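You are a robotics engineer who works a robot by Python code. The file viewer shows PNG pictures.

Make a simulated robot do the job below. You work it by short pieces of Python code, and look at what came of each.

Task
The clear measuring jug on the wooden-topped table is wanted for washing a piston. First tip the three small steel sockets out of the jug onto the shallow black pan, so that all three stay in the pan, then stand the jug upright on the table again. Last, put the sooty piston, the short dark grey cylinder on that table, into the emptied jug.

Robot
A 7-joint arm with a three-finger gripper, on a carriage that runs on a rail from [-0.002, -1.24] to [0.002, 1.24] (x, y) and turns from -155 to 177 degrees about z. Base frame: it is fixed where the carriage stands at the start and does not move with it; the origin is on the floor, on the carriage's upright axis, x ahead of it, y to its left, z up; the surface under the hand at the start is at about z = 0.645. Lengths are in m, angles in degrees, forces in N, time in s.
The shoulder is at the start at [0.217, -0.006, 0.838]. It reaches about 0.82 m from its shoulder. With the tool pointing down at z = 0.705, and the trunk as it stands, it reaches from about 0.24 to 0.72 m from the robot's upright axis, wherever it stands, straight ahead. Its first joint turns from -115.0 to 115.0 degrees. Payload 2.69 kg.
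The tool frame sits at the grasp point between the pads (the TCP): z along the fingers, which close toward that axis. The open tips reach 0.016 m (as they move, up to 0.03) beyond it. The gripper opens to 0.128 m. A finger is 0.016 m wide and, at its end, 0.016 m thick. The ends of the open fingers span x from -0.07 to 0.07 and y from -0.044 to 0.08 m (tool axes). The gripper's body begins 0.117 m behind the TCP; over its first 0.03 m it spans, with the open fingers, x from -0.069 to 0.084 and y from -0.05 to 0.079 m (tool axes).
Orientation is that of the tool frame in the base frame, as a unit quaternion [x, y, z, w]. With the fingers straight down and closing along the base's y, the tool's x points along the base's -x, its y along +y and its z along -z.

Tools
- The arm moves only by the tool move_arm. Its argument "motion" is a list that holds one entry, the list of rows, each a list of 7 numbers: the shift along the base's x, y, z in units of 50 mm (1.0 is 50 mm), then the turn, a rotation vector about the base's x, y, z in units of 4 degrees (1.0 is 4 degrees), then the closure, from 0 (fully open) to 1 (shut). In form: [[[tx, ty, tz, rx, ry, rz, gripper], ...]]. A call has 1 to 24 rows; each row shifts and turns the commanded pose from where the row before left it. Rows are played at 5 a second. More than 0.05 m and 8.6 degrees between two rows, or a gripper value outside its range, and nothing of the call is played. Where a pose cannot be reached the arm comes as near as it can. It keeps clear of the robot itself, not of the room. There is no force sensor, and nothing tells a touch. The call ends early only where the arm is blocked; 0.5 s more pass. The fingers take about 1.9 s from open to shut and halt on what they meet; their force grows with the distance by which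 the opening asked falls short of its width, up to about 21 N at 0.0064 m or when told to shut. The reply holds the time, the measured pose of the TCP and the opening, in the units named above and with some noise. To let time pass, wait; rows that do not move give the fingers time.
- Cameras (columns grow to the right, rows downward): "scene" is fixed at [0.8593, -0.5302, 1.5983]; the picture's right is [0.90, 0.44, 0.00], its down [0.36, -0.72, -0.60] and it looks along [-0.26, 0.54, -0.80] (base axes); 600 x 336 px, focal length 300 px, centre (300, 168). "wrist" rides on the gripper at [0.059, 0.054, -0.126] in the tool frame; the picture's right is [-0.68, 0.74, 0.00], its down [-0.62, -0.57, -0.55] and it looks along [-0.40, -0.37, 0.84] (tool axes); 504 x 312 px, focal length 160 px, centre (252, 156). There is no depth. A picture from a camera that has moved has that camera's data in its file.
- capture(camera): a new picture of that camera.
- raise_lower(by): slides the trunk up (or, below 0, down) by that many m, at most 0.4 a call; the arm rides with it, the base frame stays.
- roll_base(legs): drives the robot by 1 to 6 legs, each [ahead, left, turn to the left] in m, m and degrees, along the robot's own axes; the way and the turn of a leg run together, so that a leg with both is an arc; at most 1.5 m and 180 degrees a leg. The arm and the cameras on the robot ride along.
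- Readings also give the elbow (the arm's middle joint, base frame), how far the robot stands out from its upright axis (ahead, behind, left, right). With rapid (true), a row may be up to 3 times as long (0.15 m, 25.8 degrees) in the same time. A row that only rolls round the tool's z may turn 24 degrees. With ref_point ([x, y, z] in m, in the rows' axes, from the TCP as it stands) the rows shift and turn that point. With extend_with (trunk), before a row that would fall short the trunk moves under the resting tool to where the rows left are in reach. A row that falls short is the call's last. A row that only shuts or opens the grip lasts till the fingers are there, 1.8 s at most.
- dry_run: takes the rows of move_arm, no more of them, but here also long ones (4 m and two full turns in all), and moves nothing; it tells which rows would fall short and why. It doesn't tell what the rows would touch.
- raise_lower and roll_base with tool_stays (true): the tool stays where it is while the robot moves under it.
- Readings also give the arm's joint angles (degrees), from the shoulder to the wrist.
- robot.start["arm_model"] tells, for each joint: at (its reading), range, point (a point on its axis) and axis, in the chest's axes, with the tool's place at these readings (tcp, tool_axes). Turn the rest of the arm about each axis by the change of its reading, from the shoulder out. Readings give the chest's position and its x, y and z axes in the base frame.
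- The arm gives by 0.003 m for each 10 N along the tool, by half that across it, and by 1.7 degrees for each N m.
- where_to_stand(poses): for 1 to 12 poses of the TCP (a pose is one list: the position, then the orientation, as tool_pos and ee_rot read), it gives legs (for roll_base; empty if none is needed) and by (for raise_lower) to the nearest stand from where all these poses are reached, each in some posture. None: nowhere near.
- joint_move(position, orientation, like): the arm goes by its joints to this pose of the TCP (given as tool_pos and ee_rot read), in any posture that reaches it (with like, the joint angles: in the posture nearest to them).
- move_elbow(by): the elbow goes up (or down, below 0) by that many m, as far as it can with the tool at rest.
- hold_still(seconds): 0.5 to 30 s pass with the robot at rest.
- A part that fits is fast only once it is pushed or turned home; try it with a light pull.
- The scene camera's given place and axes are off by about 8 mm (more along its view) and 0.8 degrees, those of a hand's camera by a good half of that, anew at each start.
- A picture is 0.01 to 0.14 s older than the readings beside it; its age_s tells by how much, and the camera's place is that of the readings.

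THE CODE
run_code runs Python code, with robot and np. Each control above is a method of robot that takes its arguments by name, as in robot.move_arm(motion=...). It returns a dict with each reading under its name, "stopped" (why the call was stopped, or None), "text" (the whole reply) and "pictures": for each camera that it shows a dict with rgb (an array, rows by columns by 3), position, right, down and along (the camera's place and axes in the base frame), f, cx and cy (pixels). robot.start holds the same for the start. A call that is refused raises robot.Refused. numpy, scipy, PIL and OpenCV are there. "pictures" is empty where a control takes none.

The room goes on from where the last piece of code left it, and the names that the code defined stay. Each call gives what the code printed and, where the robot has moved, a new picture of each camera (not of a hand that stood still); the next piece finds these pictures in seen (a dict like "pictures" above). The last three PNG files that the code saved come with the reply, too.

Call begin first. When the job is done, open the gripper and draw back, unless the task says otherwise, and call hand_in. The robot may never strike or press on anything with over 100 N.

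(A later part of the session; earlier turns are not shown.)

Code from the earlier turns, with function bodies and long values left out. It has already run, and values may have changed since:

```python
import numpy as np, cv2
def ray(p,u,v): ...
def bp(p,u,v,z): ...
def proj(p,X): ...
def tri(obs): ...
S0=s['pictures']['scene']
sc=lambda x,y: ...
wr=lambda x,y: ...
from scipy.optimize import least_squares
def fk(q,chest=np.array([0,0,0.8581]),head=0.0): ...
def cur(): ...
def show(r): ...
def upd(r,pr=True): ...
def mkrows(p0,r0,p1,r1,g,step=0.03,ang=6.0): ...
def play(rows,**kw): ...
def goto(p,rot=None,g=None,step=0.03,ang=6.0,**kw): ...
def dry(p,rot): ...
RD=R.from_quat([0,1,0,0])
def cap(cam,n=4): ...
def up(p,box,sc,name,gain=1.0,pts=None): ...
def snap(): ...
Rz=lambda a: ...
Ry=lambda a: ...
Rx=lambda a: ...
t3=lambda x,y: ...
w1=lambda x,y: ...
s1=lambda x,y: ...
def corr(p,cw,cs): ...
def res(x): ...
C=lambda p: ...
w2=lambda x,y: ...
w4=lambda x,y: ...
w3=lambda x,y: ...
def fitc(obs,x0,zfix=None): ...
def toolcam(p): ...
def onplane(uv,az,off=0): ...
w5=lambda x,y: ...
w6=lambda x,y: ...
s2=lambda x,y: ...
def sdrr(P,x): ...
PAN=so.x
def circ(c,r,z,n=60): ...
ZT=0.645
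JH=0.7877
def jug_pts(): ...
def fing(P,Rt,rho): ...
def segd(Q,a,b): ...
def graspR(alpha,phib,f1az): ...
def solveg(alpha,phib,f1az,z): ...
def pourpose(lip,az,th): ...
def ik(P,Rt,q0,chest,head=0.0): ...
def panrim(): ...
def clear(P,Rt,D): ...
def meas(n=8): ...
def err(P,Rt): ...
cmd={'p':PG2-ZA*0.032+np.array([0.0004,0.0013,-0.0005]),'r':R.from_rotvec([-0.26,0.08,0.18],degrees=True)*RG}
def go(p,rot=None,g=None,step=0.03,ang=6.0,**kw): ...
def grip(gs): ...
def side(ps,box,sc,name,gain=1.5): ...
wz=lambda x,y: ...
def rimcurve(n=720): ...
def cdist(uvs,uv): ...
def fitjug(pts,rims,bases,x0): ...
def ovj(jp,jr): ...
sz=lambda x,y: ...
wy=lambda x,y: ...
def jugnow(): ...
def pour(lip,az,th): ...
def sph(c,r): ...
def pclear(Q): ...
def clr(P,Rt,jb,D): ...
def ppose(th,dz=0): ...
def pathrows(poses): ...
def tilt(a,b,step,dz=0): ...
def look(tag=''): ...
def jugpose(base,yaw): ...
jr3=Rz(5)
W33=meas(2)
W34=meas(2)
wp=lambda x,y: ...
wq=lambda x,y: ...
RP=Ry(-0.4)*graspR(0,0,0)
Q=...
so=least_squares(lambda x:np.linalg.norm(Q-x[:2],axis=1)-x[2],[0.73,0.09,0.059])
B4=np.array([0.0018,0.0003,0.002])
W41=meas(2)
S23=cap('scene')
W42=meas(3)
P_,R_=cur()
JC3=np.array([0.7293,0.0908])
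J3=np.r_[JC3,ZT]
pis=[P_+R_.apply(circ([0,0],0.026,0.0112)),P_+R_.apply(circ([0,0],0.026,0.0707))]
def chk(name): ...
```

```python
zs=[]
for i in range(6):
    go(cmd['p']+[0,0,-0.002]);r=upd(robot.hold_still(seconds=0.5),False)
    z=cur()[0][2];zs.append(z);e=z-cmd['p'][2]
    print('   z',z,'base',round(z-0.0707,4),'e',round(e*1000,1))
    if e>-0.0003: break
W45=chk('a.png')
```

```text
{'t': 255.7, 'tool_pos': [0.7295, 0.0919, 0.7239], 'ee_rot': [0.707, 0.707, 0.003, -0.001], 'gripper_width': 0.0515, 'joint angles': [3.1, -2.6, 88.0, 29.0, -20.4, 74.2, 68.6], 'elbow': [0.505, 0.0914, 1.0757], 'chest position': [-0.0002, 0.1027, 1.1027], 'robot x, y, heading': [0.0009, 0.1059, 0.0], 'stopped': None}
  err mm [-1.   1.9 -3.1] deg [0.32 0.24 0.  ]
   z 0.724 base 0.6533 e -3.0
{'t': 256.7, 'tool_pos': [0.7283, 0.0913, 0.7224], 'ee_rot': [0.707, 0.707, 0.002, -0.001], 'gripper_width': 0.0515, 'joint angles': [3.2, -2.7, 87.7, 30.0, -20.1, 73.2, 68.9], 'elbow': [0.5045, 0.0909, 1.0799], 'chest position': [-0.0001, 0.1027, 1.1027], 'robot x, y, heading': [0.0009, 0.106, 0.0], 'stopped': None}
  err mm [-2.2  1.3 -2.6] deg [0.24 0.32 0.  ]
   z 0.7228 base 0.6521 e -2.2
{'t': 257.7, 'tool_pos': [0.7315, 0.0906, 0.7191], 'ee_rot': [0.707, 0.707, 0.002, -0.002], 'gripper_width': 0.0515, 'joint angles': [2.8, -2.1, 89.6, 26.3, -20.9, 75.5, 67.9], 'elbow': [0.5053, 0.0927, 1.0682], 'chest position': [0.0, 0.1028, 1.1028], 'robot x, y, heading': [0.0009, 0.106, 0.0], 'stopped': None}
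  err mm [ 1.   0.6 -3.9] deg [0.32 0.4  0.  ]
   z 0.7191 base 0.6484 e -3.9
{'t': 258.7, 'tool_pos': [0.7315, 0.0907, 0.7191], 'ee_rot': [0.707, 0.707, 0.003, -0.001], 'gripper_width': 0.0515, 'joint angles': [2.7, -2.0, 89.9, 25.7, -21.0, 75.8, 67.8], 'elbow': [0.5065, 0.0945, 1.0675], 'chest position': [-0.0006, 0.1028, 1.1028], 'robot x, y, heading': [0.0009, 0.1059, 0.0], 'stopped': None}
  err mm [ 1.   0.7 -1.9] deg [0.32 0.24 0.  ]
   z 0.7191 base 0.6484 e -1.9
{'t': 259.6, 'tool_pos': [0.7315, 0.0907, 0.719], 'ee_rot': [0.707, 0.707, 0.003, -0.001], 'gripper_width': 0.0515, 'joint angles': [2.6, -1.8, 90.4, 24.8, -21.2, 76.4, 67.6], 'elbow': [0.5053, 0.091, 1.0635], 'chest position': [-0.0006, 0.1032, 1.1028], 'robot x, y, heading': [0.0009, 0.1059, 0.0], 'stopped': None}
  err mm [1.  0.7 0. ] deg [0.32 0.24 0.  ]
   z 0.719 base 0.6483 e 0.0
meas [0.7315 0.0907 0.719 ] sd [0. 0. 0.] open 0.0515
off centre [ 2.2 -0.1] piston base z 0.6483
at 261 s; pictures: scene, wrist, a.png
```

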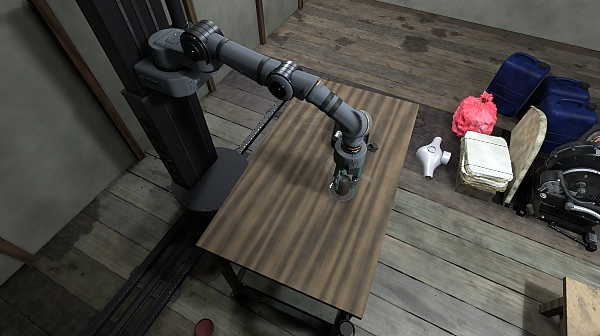

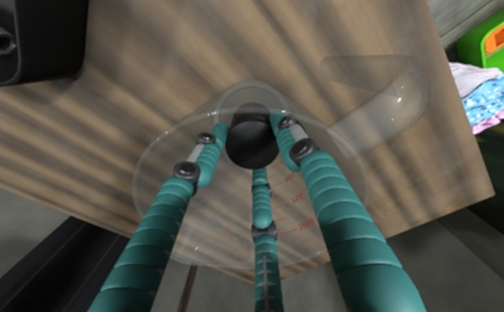

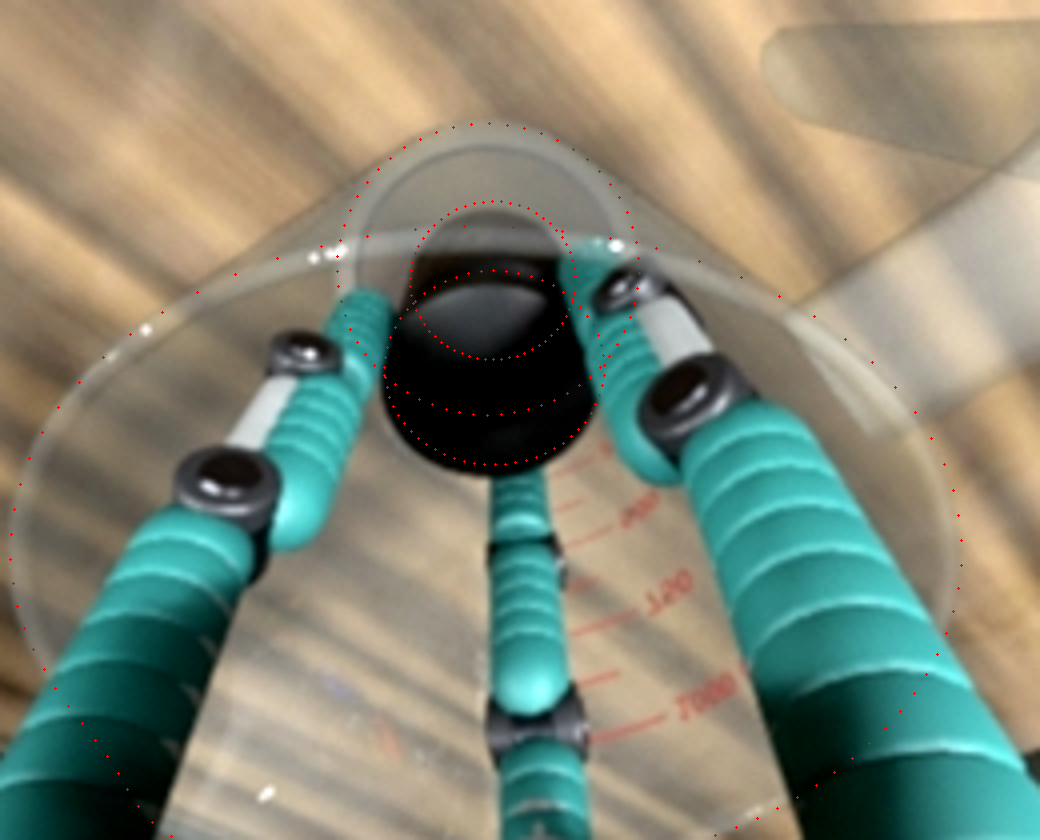

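```python
go(cmd['p']+[-0.001,0,0.0025])
grip([0.62,0.62,0.56,0.56,0.56,0.56])
W46=chk('a.png')
go(cmd['p']+[0,0,0.008],step=0.002)
W47=chk('b.png')
side([W45,W46,W47],(190,60,330,200),4,'c.png')
```

```text
{'t': 261.8, 'tool_pos': [0.7273, 0.091, 0.7204], 'ee_rot': [0.707, 0.707, 0.003, -0.001], 'gripper_width': 0.0515, 'joint angles': [3.2, -2.7, 87.8, 30.5, -19.9, 72.6, 69.1], 'elbow': [0.5038, 0.0941, 1.0772], 'chest position': [0.0012, 0.1027, 1.1016], 'robot x, y, heading': [0.0009, 0.1059, 0.0], 'stopped': None}
  err mm [-2.2  1.  -1.1] deg [0.32 0.24 0.  ]
{'t': 263.1, 'tool_pos': [0.7278, 0.0913, 0.7188], 'ee_rot': [0.707, 0.707, 0.003, -0.001], 'gripper_width': 0.0562, 'joint angles': [3.1, -2.5, 88.4, 29.3, -20.1, 73.3, 68.7], 'elbow': [0.5057, 0.0906, 1.0764], 'chest position': [0.0012, 0.1027, 1.1016], 'robot x, y, heading': [0.0009, 0.1059, 0.0], 'stopped': None}
meas [0.7277 0.0913 0.7188] sd [0. 0. 0.] open 0.0562
off centre [-1.6  0.5] piston base z 0.6481
{'t': 265.4, 'tool_pos': [0.7296, 0.0909, 0.7278], 'ee_rot': [0.707, 0.707, 0.003, -0.001], 'gripper_width': 0.0562, 'joint angles': [3.3, -2.7, 86.8, 31.0, -20.1, 73.2, 68.8], 'elbow': [0.5067, 0.0884, 1.0827], 'chest position': [0.0013, 0.1027, 1.1017], 'robot x, y, heading': [0.0009, 0.1059, 0.0], 'stopped': None}
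  err mm [ 0.1  0.9 -1.7] deg [0.32 0.24 0.  ]
meas [0.7293 0.091  0.7276] sd [0.0001 0.     0.    ] open 0.0562
off centre [0.  0.2] piston base z 0.6569
at 266 s; pictures: scene, wrist, a.png, b.png, c.png
```

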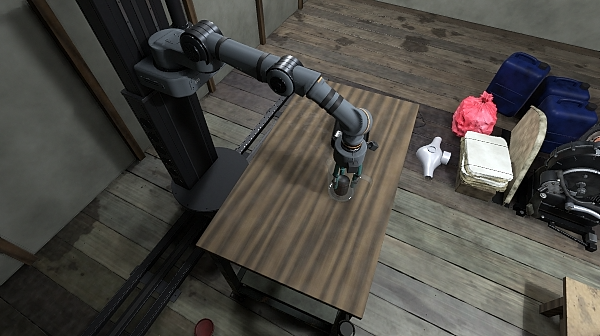

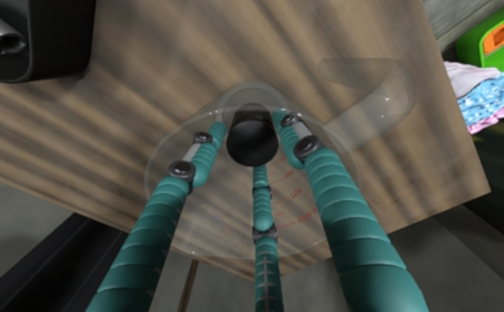

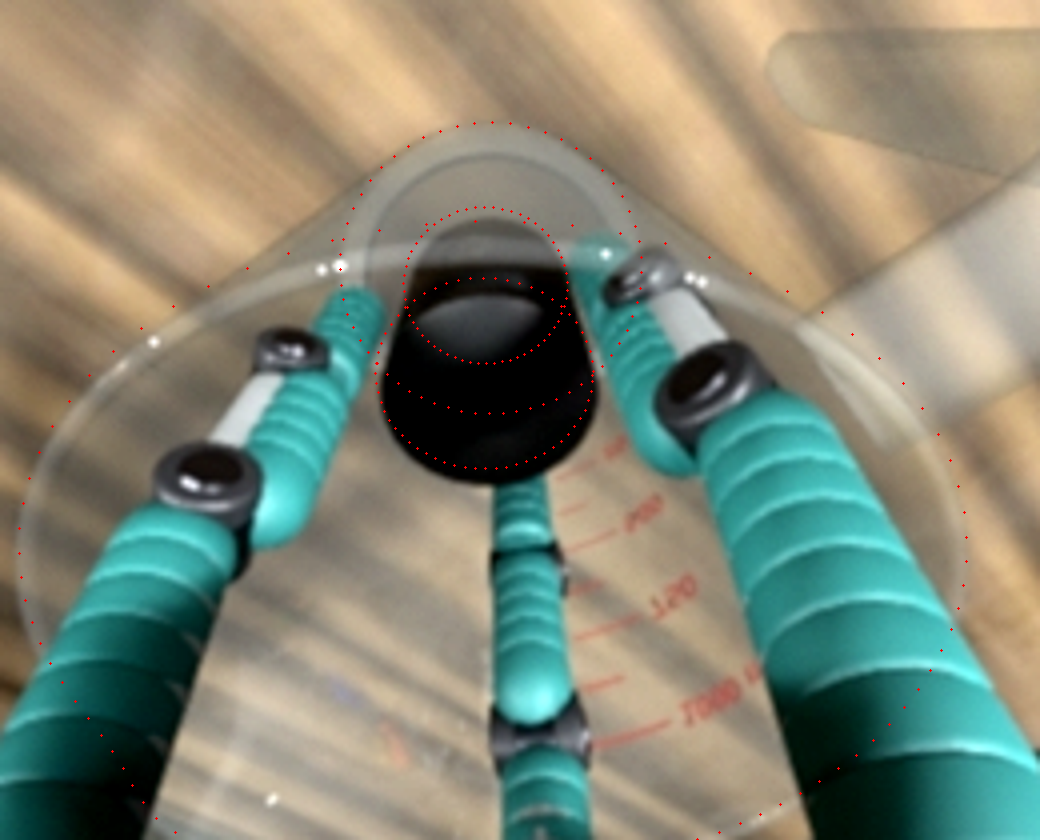

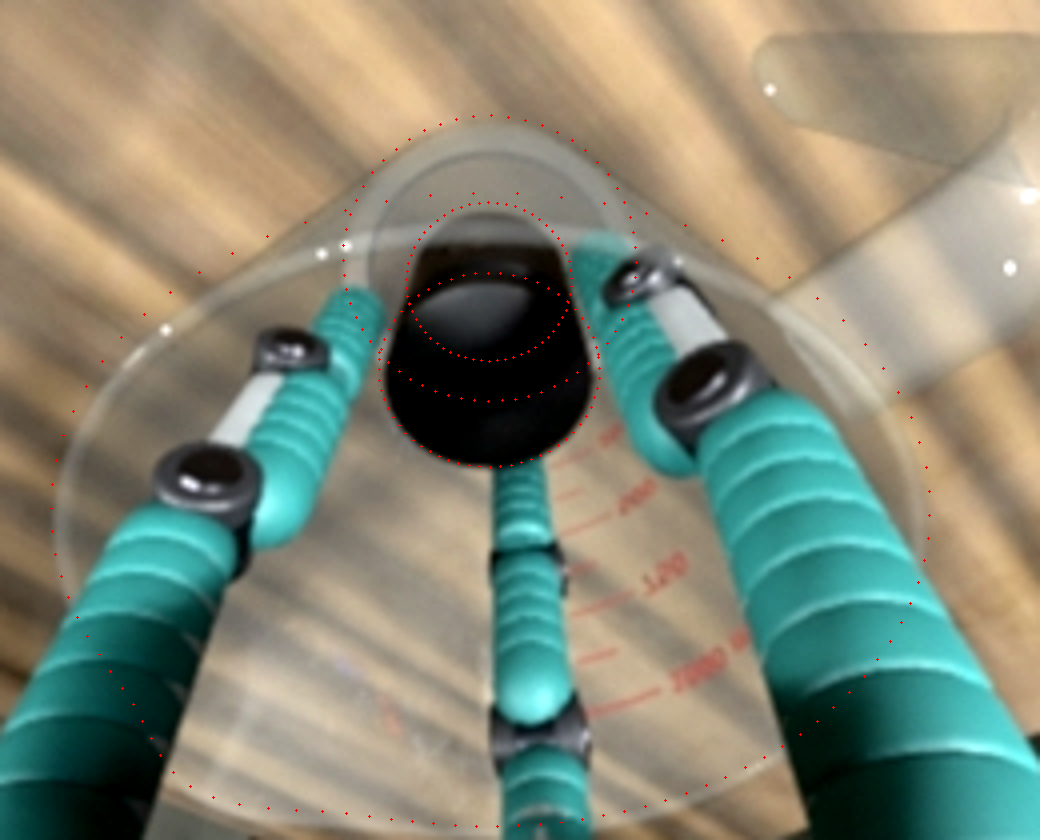

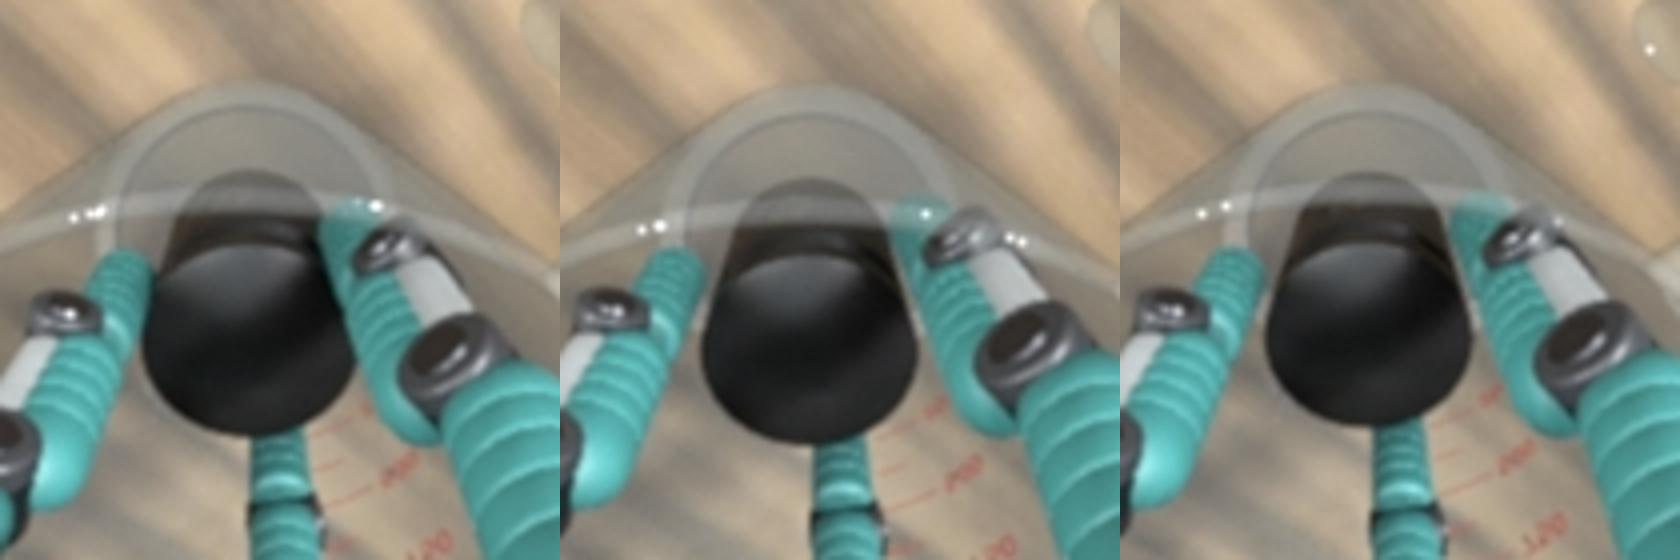

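```python
go(cmd['p']+[0,0,0.03],step=0.003)
W48=meas(1)
go(cmd['p']+[0,0,0.11],step=0.008)
W49=meas(2)
go([0.66,0.13,0.90],RP,step=0.015)
grip([0.0])
go([0.64,0.22,0.90],graspR(0,0,60),step=0.02)
W50=meas(3);S24=cap('scene')
up(C(W49),(170,50,350,230),5,'a.png',2.0,ovj(J3,jr3)[:2])
up(C(W50),(130,0,400,230),4,'b.png',1.3,ovj(J3,jr3)[:2])
```

```text
{'t': 268.9, 'tool_pos': [0.7294, 0.0911, 0.7544], 'ee_rot': [0.707, 0.707, 0.003, -0.001], 'gripper_width': 0.0562, 'joint angles': [3.7, -3.3, 81.3, 36.3, -20.1, 73.4, 68.9], 'elbow': [0.5012, 0.0904, 1.1143], 'chest position': [0.0013, 0.1028, 1.1016], 'robot x, y, heading': [0.0009, 0.1059, 0.0], 'stopped': None}
  err mm [-0.1  1.1 -5.1] deg [0.32 0.24 0.  ]
meas [0.7293 0.0911 0.7543] sd [0. 0. 0.] open 0.0562
{'t': 272.6, 'tool_pos': [0.7279, 0.0918, 0.868], 'ee_rot': [0.707, 0.707, 0.003, -0.001], 'gripper_width': 0.0562, 'joint angles': [3.7, -3.3, 67.0, 40.3, -24.8, 86.3, 64.3], 'elbow': [0.4932, 0.0913, 1.1821], 'chest position': [0.0012, 0.1028, 1.1016], 'robot x, y, heading': [0.0009, 0.1059, 0.0], 'stopped': None}
  err mm [-1.6  1.8 -1.5] deg [0.32 0.24 0.  ]
meas [0.7277 0.0919 0.8676] sd [0. 0. 0.] open 0.0562
{'t': 275.3, 'tool_pos': [0.6585, 0.1297, 0.8986], 'ee_rot': [0.707, 0.707, 0.003, -0.001], 'gripper_width': 0.0562, 'joint angles': [8.0, -14.2, 45.9, 77.6, -17.7, 66.0, 78.0], 'elbow': [0.4447, 0.1039, 1.2821], 'chest position': [0.0013, 0.1027, 1.1015], 'robot x, y, heading': [0.0009, 0.1059, 0.0], 'stopped': None}
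  err mm [-1.5 -0.3 -1.4] deg [0.32 0.24 0.  ]
{'t': 276.4, 'tool_pos': [0.6581, 0.1308, 0.8974], 'ee_rot': [0.707, 0.707, 0.003, -0.001], 'gripper_width': 0.1278, 'joint angles': [8.0, -14.2, 45.9, 77.6, -17.7, 66.0, 78.0], 'elbow': [0.4447, 0.1039, 1.2821], 'chest position': [0.0012, 0.1027, 1.1015], 'robot x, y, heading': [0.0009, 0.1059, 0.0], 'stopped': None}
{'t': 279.0, 'tool_pos': [0.6384, 0.2218, 0.896], 'ee_rot': [0.258, 0.966, -0.003, -0.002], 'gripper_width': 0.1278, 'joint angles': [5.8, -23.5, 46.0, 78.0, -18.1, 66.0, 29.6], 'elbow': [0.435, 0.1556, 1.2748], 'chest position': [0.0012, 0.103, 1.1015], 'robot x, y, heading': [0.0009, 0.106, 0.0], 'stopped': None}
  err mm [-1.6  1.8 -4. ] deg [-0.27  0.31  0.09]
meas [0.6386 0.2216 0.8961] sd [0. 0. 0.] open 0.1278
at 280 s; pictures: scene, wrist, a.png, b.png
```

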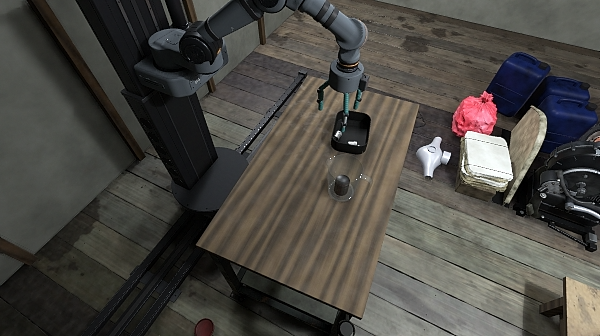

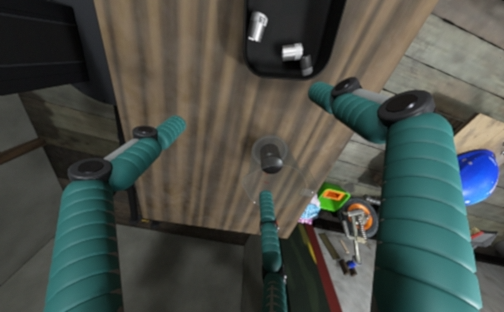

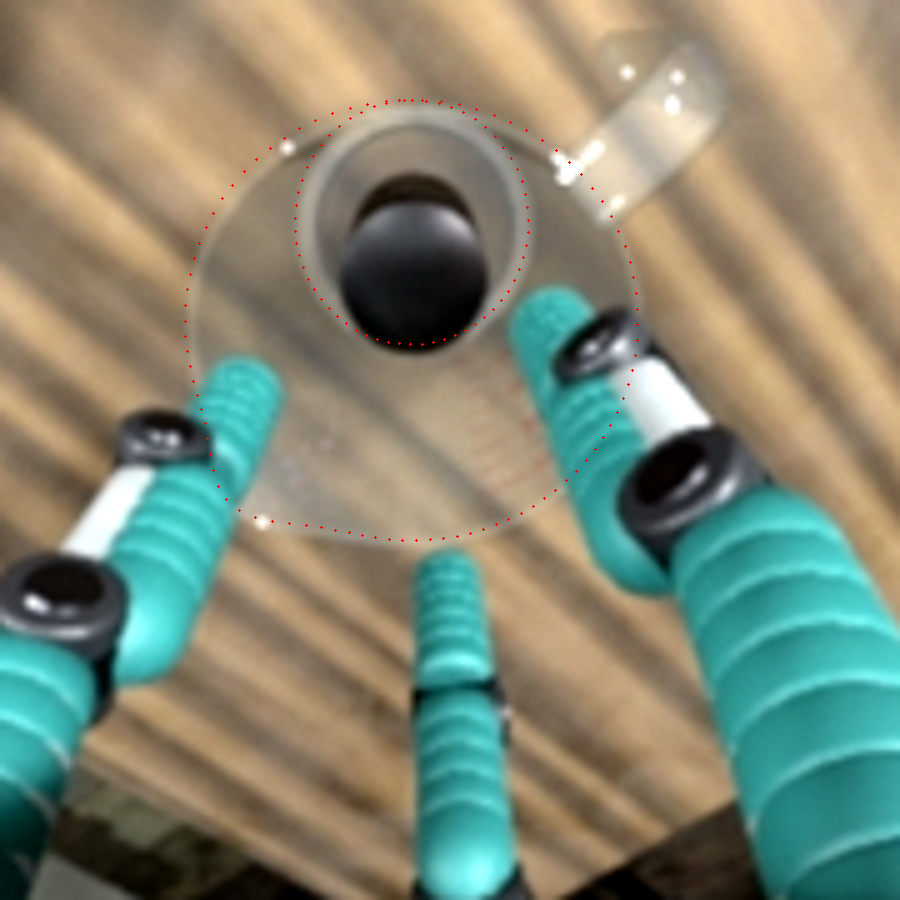

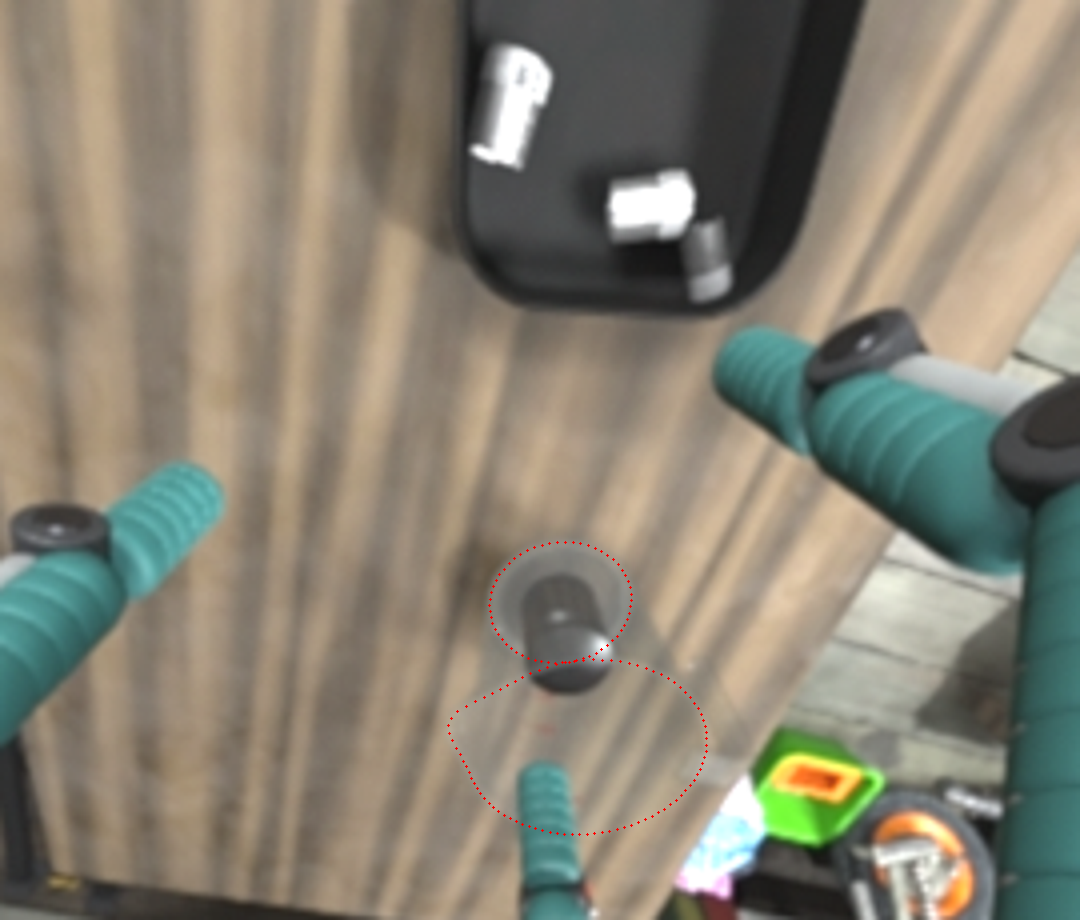

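```python
for nm,a,b in [('big',(505,470),(510,103)),('mid',(598,612),(650,208)),('small',(628,685),(706,260))]:
    X,e=tri([(C(W34),150+a[0]/5,20+a[1]/5),(C(W50),130+b[0]/4,b[1]/4)]);print(nm,X,e,'inside by',round(-sdrr(X,PAN),3))
go([0.48,0.20,0.97],RD,step=0.025)
robot.hold_still(seconds=2)
S25=cap('scene')
side([S0,S25],(270,95,400,230),6,'a.png',1.2)
```

```text
big [0.6111 0.3314 0.6714] [array([0.5, 0.1]), array([-0.5,  0.2])] inside by 0.019
mid [0.6859 0.3159 0.6592] [array([0.4, 0.1]), array([-0.5,  0.2])] inside by 0.042
small [0.7191 0.3046 0.6669] [array([0.3, 0.1]), array([-0.4,  0.1])] inside by 0.022
{'t': 282.5, 'tool_pos': [0.4785, 0.2015, 0.9661], 'ee_rot': [0.0, 1.0, -0.003, -0.003], 'gripper_width': 0.1278, 'joint angles': [14.1, -41.2, 13.3, 117.8, -15.5, 57.4, 11.9], 'elbow': [0.3009, 0.1127, 1.3718], 'chest position': [0.0013, 0.1028, 1.1015], 'robot x, y, heading': [0.0009, 0.1059, 0.0], 'stopped': None}
  err mm [-1.5  1.5 -3.9] deg [-0.34  0.34  0.  ]
at 284 s; pictures: scene, wrist, a.png
```

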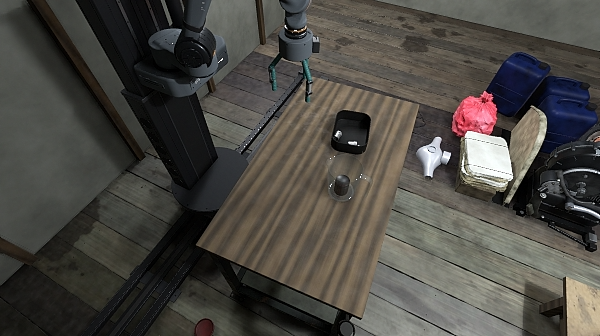

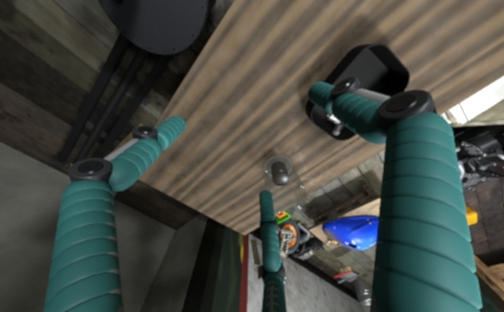

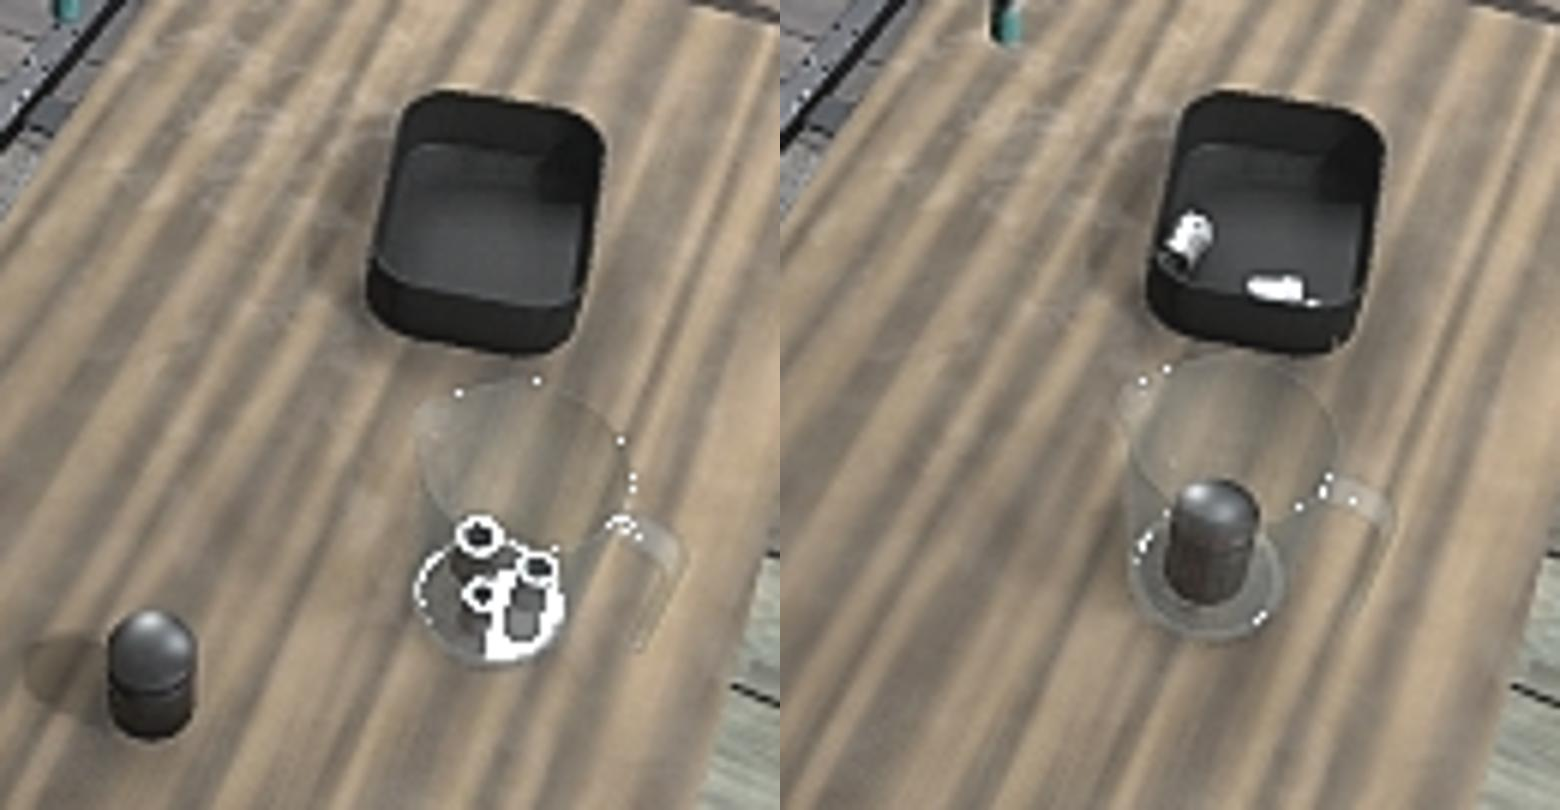

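Request:
hand_in()

```text
Handed in.
```

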